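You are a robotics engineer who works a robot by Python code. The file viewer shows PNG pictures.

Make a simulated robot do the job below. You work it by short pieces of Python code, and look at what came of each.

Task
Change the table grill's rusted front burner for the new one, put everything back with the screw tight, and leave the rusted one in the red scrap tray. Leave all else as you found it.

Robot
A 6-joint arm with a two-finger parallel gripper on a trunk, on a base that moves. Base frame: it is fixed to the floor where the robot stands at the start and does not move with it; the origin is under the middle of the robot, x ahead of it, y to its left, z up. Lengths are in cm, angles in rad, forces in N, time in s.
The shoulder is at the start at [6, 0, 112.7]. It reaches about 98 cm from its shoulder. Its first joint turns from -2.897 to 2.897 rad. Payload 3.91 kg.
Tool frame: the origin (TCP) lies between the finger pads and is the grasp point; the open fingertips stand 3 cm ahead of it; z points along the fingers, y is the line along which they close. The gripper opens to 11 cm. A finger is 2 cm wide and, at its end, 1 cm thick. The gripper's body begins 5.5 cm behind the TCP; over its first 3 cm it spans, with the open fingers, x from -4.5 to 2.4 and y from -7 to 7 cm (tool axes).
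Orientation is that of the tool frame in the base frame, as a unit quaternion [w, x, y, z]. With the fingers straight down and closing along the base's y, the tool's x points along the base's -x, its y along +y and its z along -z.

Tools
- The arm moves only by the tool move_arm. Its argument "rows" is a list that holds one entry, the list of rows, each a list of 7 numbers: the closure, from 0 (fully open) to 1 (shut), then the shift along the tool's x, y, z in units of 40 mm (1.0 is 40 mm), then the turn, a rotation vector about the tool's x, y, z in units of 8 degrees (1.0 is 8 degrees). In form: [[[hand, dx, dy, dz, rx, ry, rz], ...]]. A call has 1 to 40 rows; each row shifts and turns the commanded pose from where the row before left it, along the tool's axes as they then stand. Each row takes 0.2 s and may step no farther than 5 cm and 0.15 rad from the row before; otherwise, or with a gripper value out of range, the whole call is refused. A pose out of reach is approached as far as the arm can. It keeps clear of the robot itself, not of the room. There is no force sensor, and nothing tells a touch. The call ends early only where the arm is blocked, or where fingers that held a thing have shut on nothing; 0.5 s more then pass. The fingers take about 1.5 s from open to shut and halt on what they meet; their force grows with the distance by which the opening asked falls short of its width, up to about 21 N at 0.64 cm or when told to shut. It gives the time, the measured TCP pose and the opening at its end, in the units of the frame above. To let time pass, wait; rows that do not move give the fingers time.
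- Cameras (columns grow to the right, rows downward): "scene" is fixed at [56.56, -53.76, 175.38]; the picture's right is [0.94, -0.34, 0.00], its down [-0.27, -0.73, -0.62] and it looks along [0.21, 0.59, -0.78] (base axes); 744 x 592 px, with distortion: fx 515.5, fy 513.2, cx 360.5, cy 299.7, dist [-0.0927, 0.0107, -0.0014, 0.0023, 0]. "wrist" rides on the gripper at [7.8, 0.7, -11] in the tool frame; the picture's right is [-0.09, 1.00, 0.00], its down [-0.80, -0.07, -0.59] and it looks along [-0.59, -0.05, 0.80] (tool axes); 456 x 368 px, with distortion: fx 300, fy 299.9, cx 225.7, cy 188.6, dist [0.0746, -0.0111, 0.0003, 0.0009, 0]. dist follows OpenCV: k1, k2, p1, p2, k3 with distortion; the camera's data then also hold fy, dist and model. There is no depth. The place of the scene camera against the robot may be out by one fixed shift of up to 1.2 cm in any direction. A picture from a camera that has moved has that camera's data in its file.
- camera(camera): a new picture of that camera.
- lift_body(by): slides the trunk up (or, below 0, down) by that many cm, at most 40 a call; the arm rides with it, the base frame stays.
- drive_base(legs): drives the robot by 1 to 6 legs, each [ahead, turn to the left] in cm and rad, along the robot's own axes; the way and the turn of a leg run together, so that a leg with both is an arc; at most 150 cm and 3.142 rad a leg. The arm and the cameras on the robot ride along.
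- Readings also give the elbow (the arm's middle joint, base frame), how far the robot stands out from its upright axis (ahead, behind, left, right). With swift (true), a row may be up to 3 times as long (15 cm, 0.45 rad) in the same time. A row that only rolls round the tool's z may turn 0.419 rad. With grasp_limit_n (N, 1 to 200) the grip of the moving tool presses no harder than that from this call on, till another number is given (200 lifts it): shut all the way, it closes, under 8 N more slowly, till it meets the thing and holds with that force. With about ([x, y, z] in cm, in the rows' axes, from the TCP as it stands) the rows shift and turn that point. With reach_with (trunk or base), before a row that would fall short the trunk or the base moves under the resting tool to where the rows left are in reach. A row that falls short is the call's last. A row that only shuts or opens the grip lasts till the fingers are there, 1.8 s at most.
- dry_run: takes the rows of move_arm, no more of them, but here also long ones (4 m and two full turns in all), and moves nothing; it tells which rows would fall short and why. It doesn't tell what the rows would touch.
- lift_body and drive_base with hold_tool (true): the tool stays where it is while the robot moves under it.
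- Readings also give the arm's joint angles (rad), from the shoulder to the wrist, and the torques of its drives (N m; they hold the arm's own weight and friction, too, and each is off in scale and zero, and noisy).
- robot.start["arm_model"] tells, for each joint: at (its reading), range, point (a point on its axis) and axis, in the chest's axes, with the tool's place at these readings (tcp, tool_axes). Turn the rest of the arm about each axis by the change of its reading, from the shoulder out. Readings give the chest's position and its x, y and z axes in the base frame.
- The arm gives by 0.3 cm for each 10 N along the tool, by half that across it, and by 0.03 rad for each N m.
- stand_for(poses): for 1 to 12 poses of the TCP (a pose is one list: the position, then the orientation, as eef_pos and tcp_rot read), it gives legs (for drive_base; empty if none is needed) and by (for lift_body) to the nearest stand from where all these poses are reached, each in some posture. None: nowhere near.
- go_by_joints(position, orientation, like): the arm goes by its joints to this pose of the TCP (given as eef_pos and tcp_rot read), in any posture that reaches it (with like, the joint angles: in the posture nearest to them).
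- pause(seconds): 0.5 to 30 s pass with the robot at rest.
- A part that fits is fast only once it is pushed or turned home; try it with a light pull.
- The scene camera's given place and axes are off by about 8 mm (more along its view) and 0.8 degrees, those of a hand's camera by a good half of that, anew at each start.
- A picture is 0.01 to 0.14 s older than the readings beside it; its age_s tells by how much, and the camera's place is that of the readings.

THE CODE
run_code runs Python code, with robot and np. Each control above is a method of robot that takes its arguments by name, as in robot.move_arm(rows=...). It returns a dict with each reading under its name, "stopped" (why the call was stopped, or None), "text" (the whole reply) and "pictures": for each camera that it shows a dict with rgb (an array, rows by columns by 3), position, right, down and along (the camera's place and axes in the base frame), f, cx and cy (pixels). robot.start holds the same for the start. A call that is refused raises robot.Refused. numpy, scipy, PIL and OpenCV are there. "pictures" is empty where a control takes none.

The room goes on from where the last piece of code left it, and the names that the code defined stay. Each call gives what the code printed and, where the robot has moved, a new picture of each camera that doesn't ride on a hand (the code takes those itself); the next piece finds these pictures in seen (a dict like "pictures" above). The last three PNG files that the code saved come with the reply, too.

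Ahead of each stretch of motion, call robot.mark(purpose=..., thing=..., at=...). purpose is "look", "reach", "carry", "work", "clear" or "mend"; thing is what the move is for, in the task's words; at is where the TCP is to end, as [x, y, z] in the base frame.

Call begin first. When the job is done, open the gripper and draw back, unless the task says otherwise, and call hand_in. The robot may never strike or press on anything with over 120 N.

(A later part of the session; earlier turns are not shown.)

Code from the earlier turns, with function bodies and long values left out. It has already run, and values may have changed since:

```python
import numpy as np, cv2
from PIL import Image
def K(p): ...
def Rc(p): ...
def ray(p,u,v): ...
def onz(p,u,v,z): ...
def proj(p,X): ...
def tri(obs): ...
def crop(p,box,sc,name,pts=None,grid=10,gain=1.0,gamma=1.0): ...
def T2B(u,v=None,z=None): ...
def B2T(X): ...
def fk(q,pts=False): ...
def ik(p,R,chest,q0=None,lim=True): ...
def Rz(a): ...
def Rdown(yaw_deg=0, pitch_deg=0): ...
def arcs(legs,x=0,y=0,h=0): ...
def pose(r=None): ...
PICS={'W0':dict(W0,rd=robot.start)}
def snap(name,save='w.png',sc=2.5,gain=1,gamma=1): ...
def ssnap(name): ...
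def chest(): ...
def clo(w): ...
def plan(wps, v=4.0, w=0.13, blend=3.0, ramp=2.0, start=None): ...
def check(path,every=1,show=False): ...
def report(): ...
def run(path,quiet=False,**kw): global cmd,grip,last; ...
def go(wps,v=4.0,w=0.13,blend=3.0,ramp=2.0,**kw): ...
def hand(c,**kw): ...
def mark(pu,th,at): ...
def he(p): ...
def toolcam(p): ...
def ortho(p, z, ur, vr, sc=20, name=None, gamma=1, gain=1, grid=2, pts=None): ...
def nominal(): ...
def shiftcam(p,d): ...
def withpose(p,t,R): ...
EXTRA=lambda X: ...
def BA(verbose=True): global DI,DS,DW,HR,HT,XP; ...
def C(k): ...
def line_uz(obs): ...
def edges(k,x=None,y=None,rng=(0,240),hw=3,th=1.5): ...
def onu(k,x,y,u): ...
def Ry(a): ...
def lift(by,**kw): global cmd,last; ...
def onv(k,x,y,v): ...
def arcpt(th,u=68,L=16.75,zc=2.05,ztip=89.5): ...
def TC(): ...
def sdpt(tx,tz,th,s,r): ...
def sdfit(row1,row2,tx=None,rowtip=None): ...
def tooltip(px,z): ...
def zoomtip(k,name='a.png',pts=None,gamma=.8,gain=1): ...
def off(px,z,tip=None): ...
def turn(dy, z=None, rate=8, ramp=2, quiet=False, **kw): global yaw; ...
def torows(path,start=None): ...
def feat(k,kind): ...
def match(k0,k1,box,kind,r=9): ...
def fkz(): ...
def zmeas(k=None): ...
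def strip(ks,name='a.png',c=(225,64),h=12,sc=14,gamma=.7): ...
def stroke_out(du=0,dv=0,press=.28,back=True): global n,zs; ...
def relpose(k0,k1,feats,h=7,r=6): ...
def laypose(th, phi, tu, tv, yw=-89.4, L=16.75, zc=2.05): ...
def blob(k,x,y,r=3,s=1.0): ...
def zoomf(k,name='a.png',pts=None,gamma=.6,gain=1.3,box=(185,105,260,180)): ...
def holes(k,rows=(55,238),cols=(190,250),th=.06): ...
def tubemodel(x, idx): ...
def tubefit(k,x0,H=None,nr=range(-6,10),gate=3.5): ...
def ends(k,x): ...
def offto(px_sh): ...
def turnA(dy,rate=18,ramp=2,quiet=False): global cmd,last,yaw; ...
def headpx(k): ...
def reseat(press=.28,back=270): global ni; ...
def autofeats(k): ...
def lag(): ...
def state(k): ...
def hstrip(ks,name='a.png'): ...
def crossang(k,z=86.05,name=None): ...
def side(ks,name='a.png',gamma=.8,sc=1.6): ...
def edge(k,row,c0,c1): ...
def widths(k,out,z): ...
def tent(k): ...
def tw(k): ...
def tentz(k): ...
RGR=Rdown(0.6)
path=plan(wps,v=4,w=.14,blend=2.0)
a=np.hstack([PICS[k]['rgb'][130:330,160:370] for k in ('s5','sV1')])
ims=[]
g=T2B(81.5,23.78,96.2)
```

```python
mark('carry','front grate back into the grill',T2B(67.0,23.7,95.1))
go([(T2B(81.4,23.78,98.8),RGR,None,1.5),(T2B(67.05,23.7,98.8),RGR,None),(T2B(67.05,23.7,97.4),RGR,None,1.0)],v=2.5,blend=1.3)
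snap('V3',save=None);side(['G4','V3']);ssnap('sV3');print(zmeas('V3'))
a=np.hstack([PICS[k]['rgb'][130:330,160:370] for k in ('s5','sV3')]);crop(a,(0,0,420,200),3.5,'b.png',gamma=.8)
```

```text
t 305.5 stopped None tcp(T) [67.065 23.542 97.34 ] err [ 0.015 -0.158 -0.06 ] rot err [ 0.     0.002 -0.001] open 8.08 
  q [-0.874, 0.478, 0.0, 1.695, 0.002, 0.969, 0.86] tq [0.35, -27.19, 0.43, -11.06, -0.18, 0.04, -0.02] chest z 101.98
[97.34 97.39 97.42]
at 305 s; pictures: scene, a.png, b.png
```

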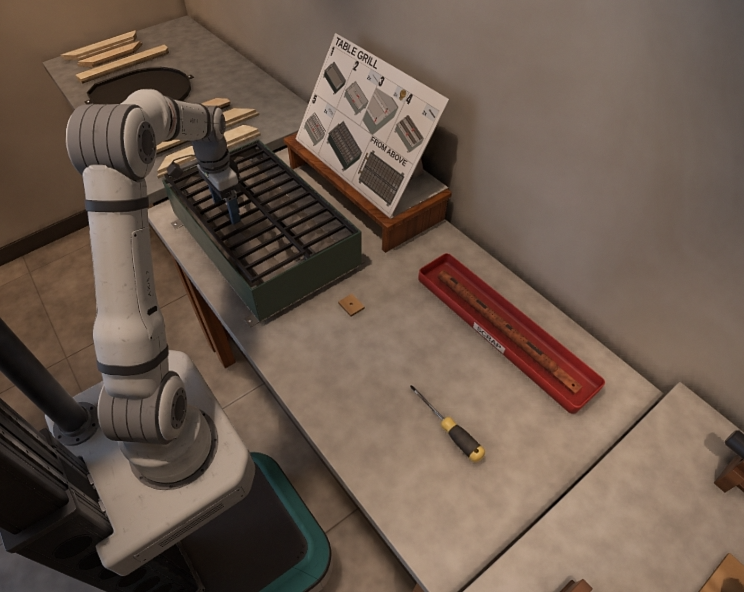

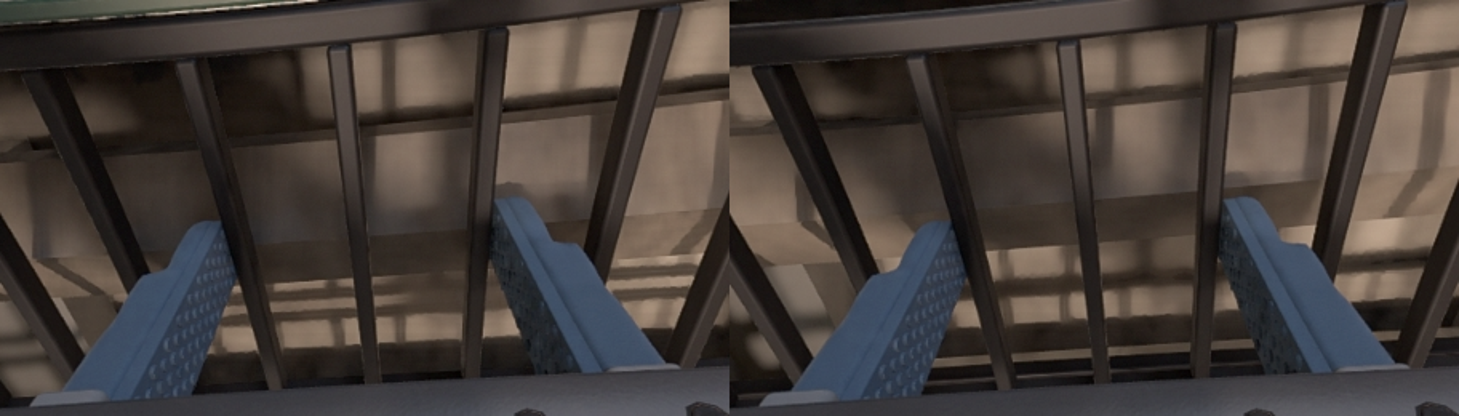

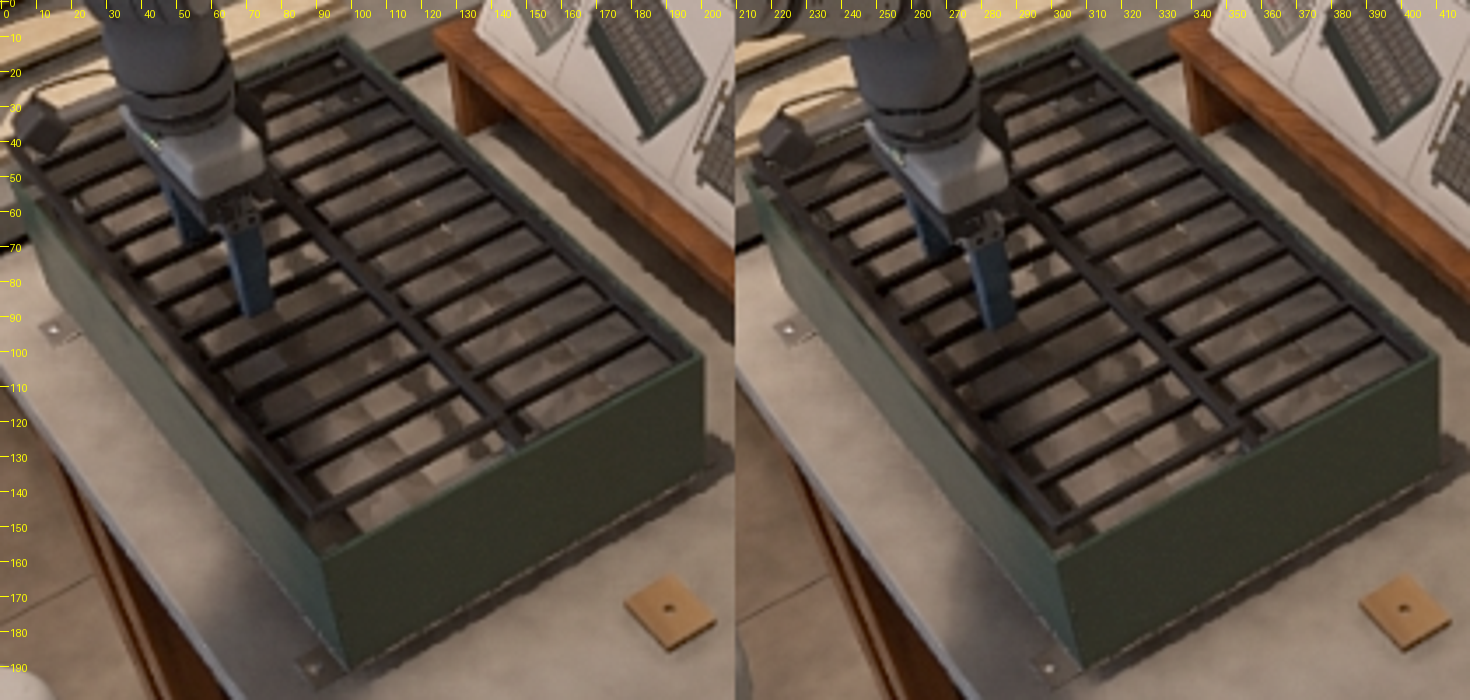

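```python
from scipy.ndimage import map_coordinates
def samp(k,us,vs,z):
    c=C(k);g=PICS[k]['rgb'].astype(float).mean(2)
    P=np.array([[np.ravel(proj(c,T2B(u,v,z))) for v in vs] for u in us]);return map_coordinates(g,[P[...,1],P[...,0]],order=1,cval=np.nan)
def grate(k,z=None):
    z=z or B2T(PICS[k]['position'])[2]-13.27
    ortho(C(k),z,(59,64),(15,32),80,'t.png',.6,1);return np.array(Image.open('t.png').convert('RGB'))
Image.fromarray(np.vstack([grate(k) for k in ('G3','G4','V3')])).save('t.png')
```

```text
at 305 s; pictures: t.png
```

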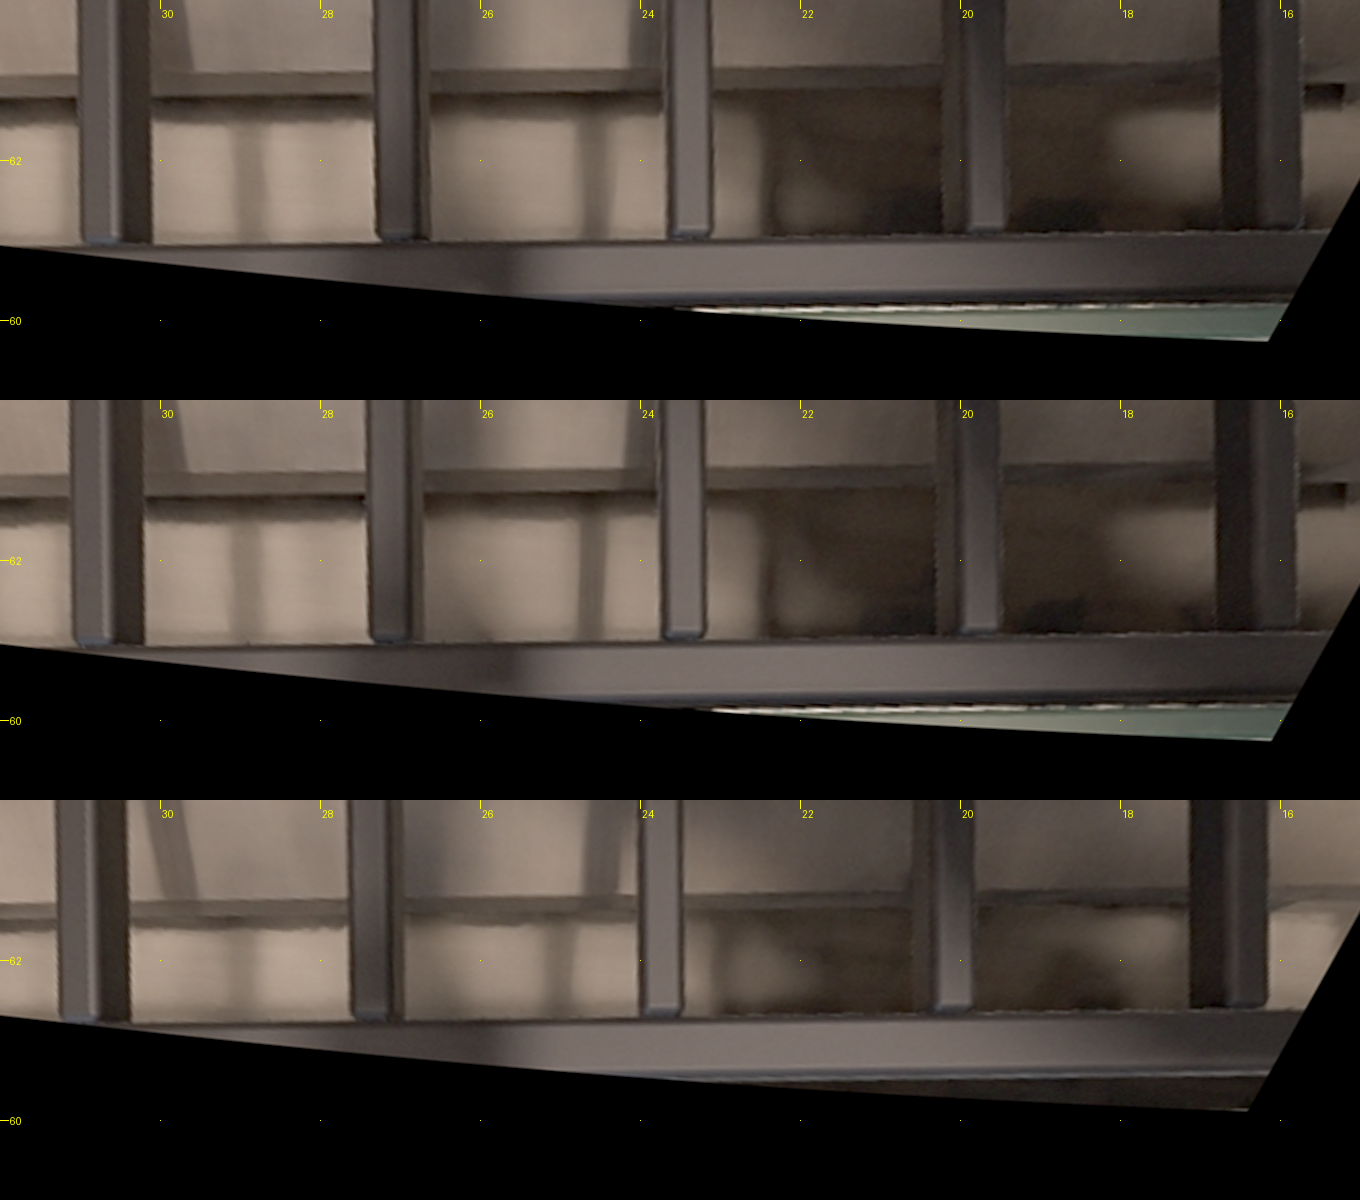

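```python
go([(T2B(66.95,23.48,96.8),RGR,None),(T2B(66.95,23.48,94.95),RGR,None)],v=.6,blend=.3,ramp=1)
snap('V4',save=None);side(['G4','V4']);ssnap('sV4');print(zmeas('V4'))
a=np.hstack([PICS[k]['rgb'][130:330,160:370] for k in ('S','sV4')]);crop(a,(0,0,420,200),3.5,'b.png',gamma=.8)
```

```text
t 306.9 stopped None tcp(T) [66.791 23.302 95.11 ] err [-0.159 -0.178  0.16 ] rot err [ 0.005  0.003 -0.001] open 8.08 
  q [-0.871, 0.501, 0.0, 1.726, 0.009, 0.915, 0.853] tq [0.62, -25.49, 0.23, -9.22, -0.36, 0.09, 0.08] chest z 101.99
[95.11 95.17 95.12]
at 307 s; pictures: scene, a.png, b.png
```

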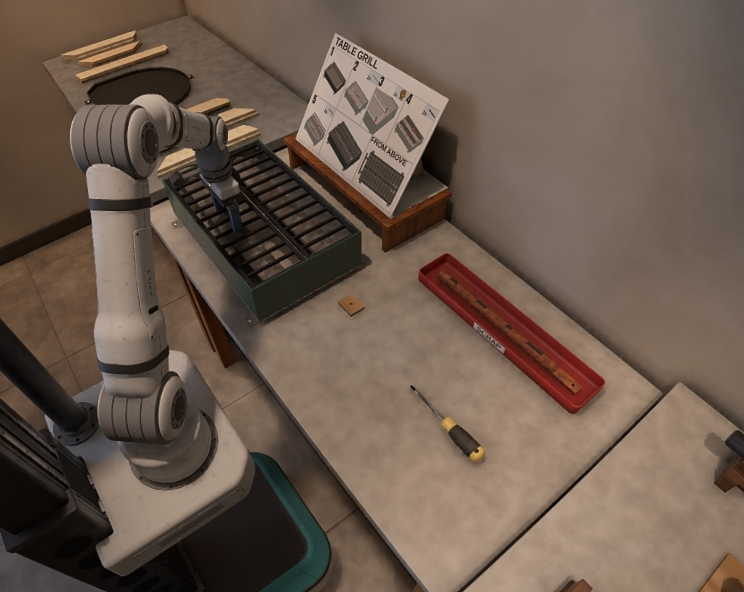

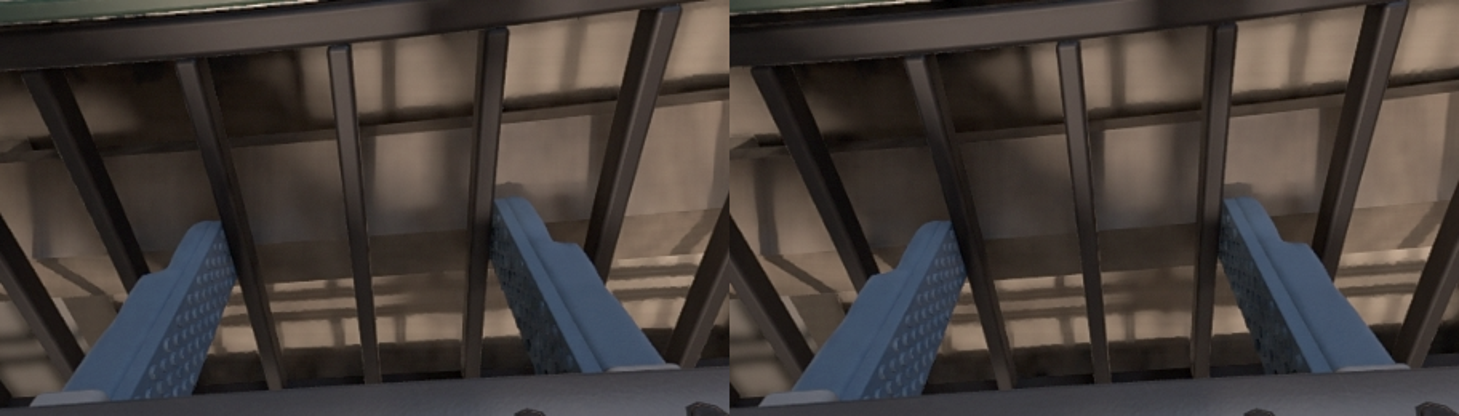

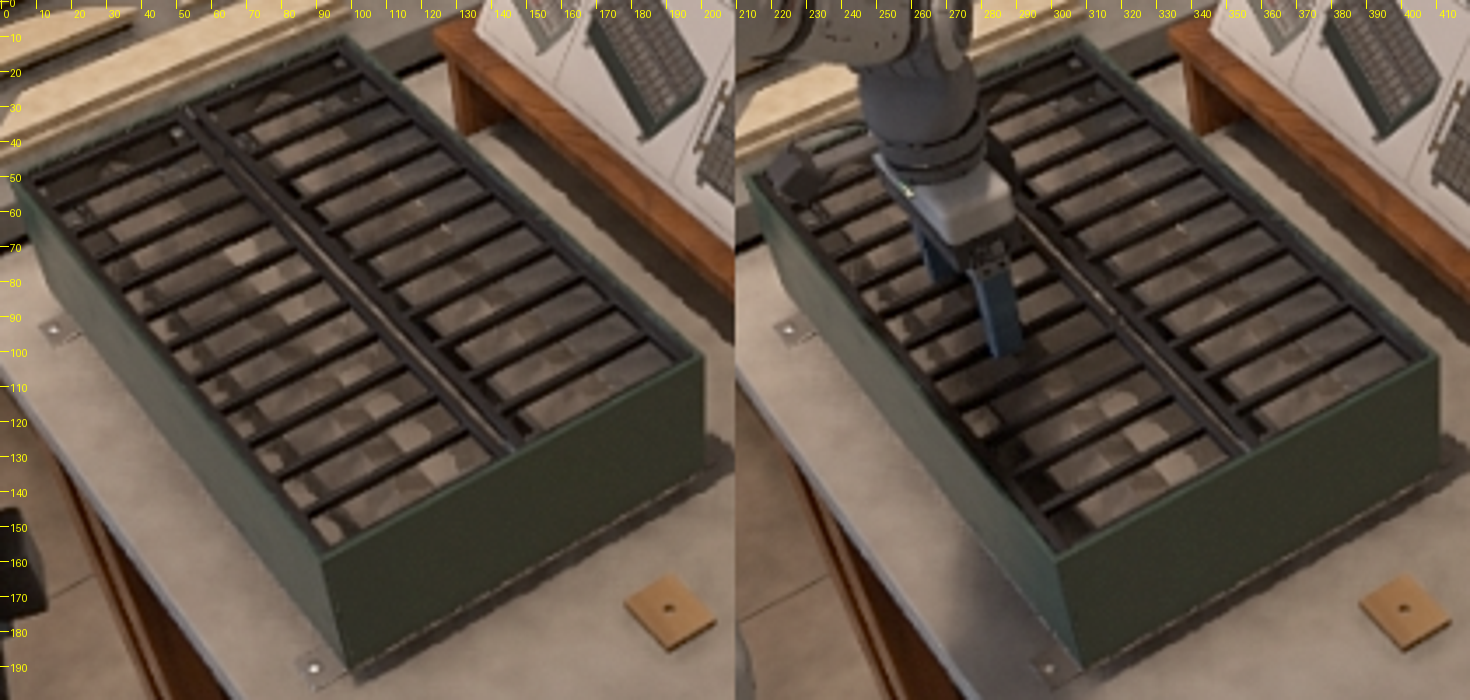

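```python
end=T2B(55,25,113)
mark('clear','front grate',end)
hand(clo(9.6))
path=plan([(T2B(66.95,23.48,102),RGR,None,2.5),(end,RGR,0.0)],v=4,blend=3);check(path)
run(path)
snap('W1');ssnap('sW1')
a=np.hstack([PICS[k]['rgb'][130:330,160:370] for k in ('S','sW1')]);crop(a,(0,0,420,200),3.5,'b.png',gamma=.8)
Image.fromarray(np.hstack([PICS['S']['rgb'],PICS['sW1']['rgb']])).save('a.png')
```

```text
t 307.8 stopped None tcp(T) [66.807 23.318 94.97 ] err [-0.143 -0.162  0.02 ] rot err [ 0.001 -0.004 -0.003] open 9.58 
  q [-0.874, 0.503, 0.0, 1.73, -0.003, 0.909, 0.862] tq [0.12, -20.3, 0.41, -7.03, -0.12, 0.21, 0.03] chest z 101.98
rows 9 maxerr 0.0 
 min [-1.081  0.212  0.     1.644 -0.     0.924  0.858] 
 max [-0.872  0.497  0.     1.721  0.     1.285  1.067] 
 step [0.052 0.054 0.    0.027 0.    0.056 0.052]
t 310.6 stopped None tcp(T) [ 54.65   24.842 113.11 ] err [-0.35  -0.158  0.11 ] rot err [-0.001  0.004 -0.001] open 11.0 
  q [-1.086, 0.206, 0.0, 1.649, 0.003, 1.288, 1.072] tq [-0.3, -15.31, 0.28, -7.65, -0.1, 0.03, 0.02] chest z 101.98
at 311 s; pictures: scene, w.png, b.png, a.png
```

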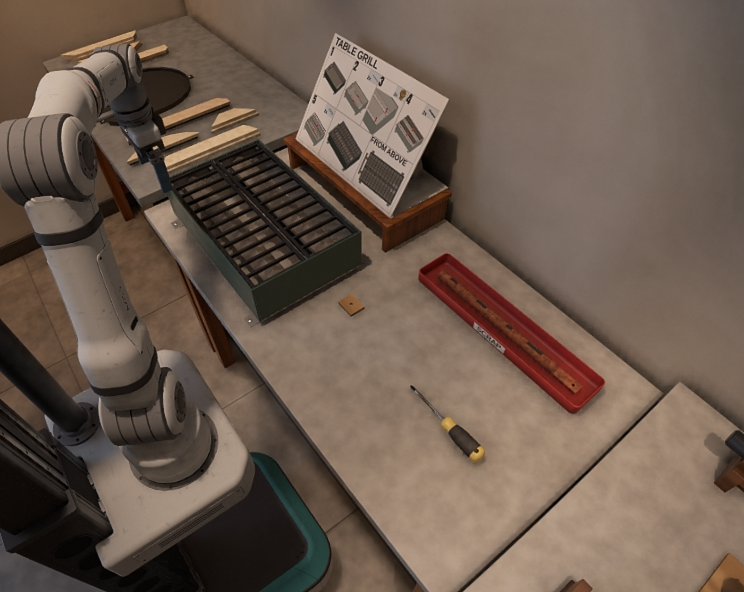

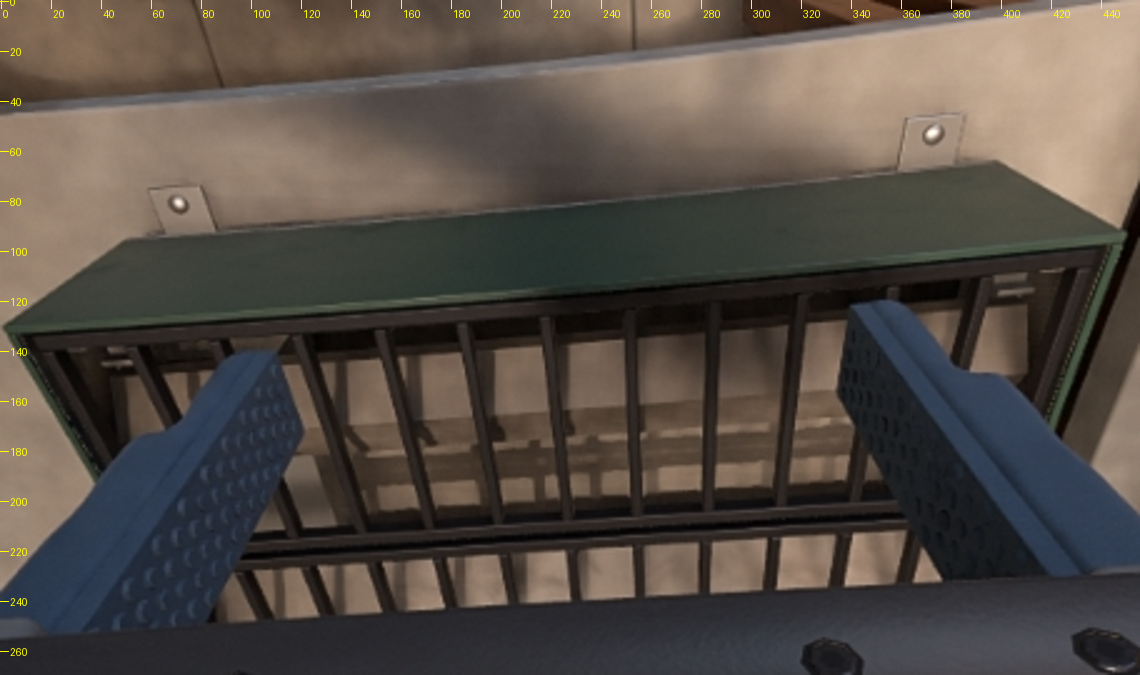

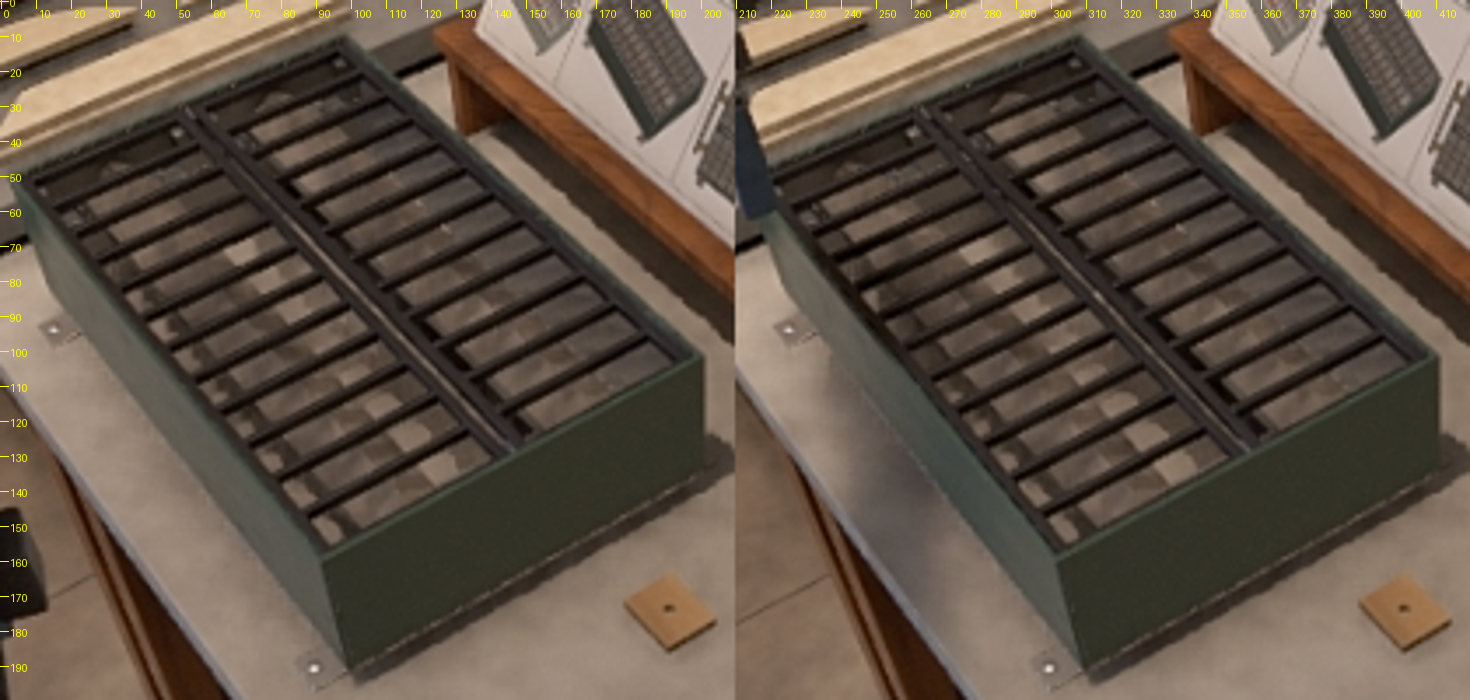

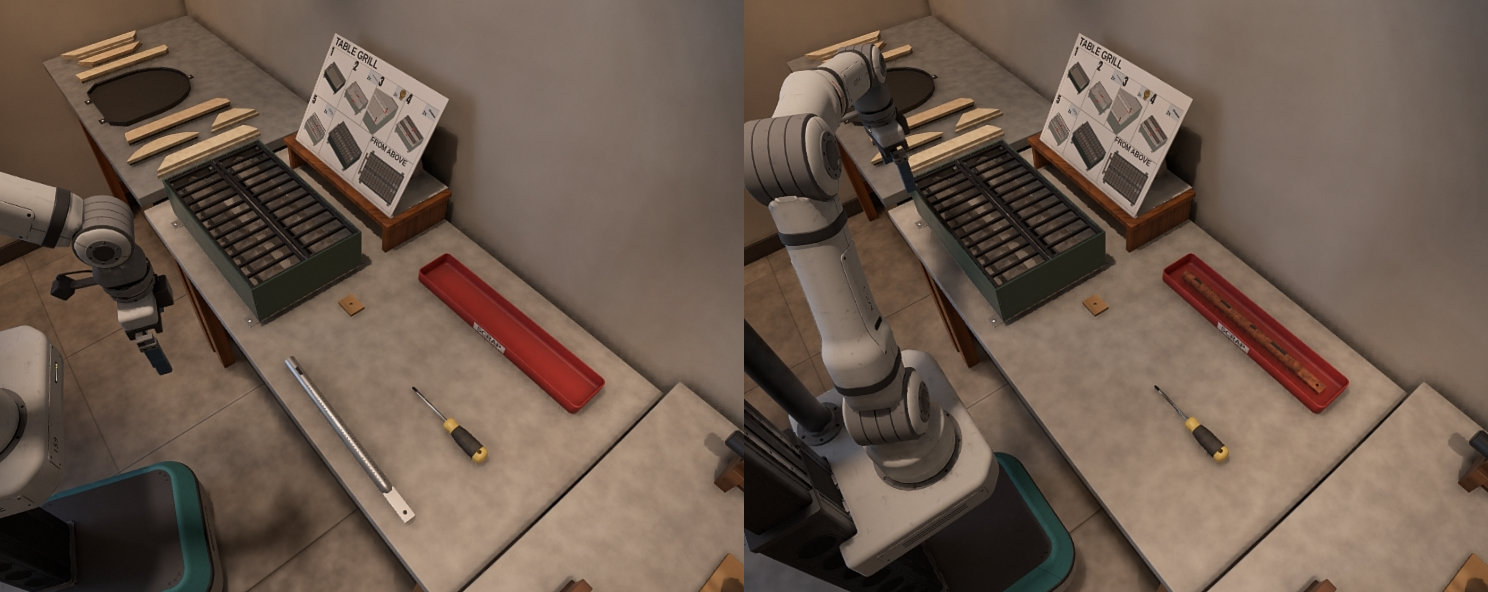

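Request:
hand_in()

```text
Handed in.
```

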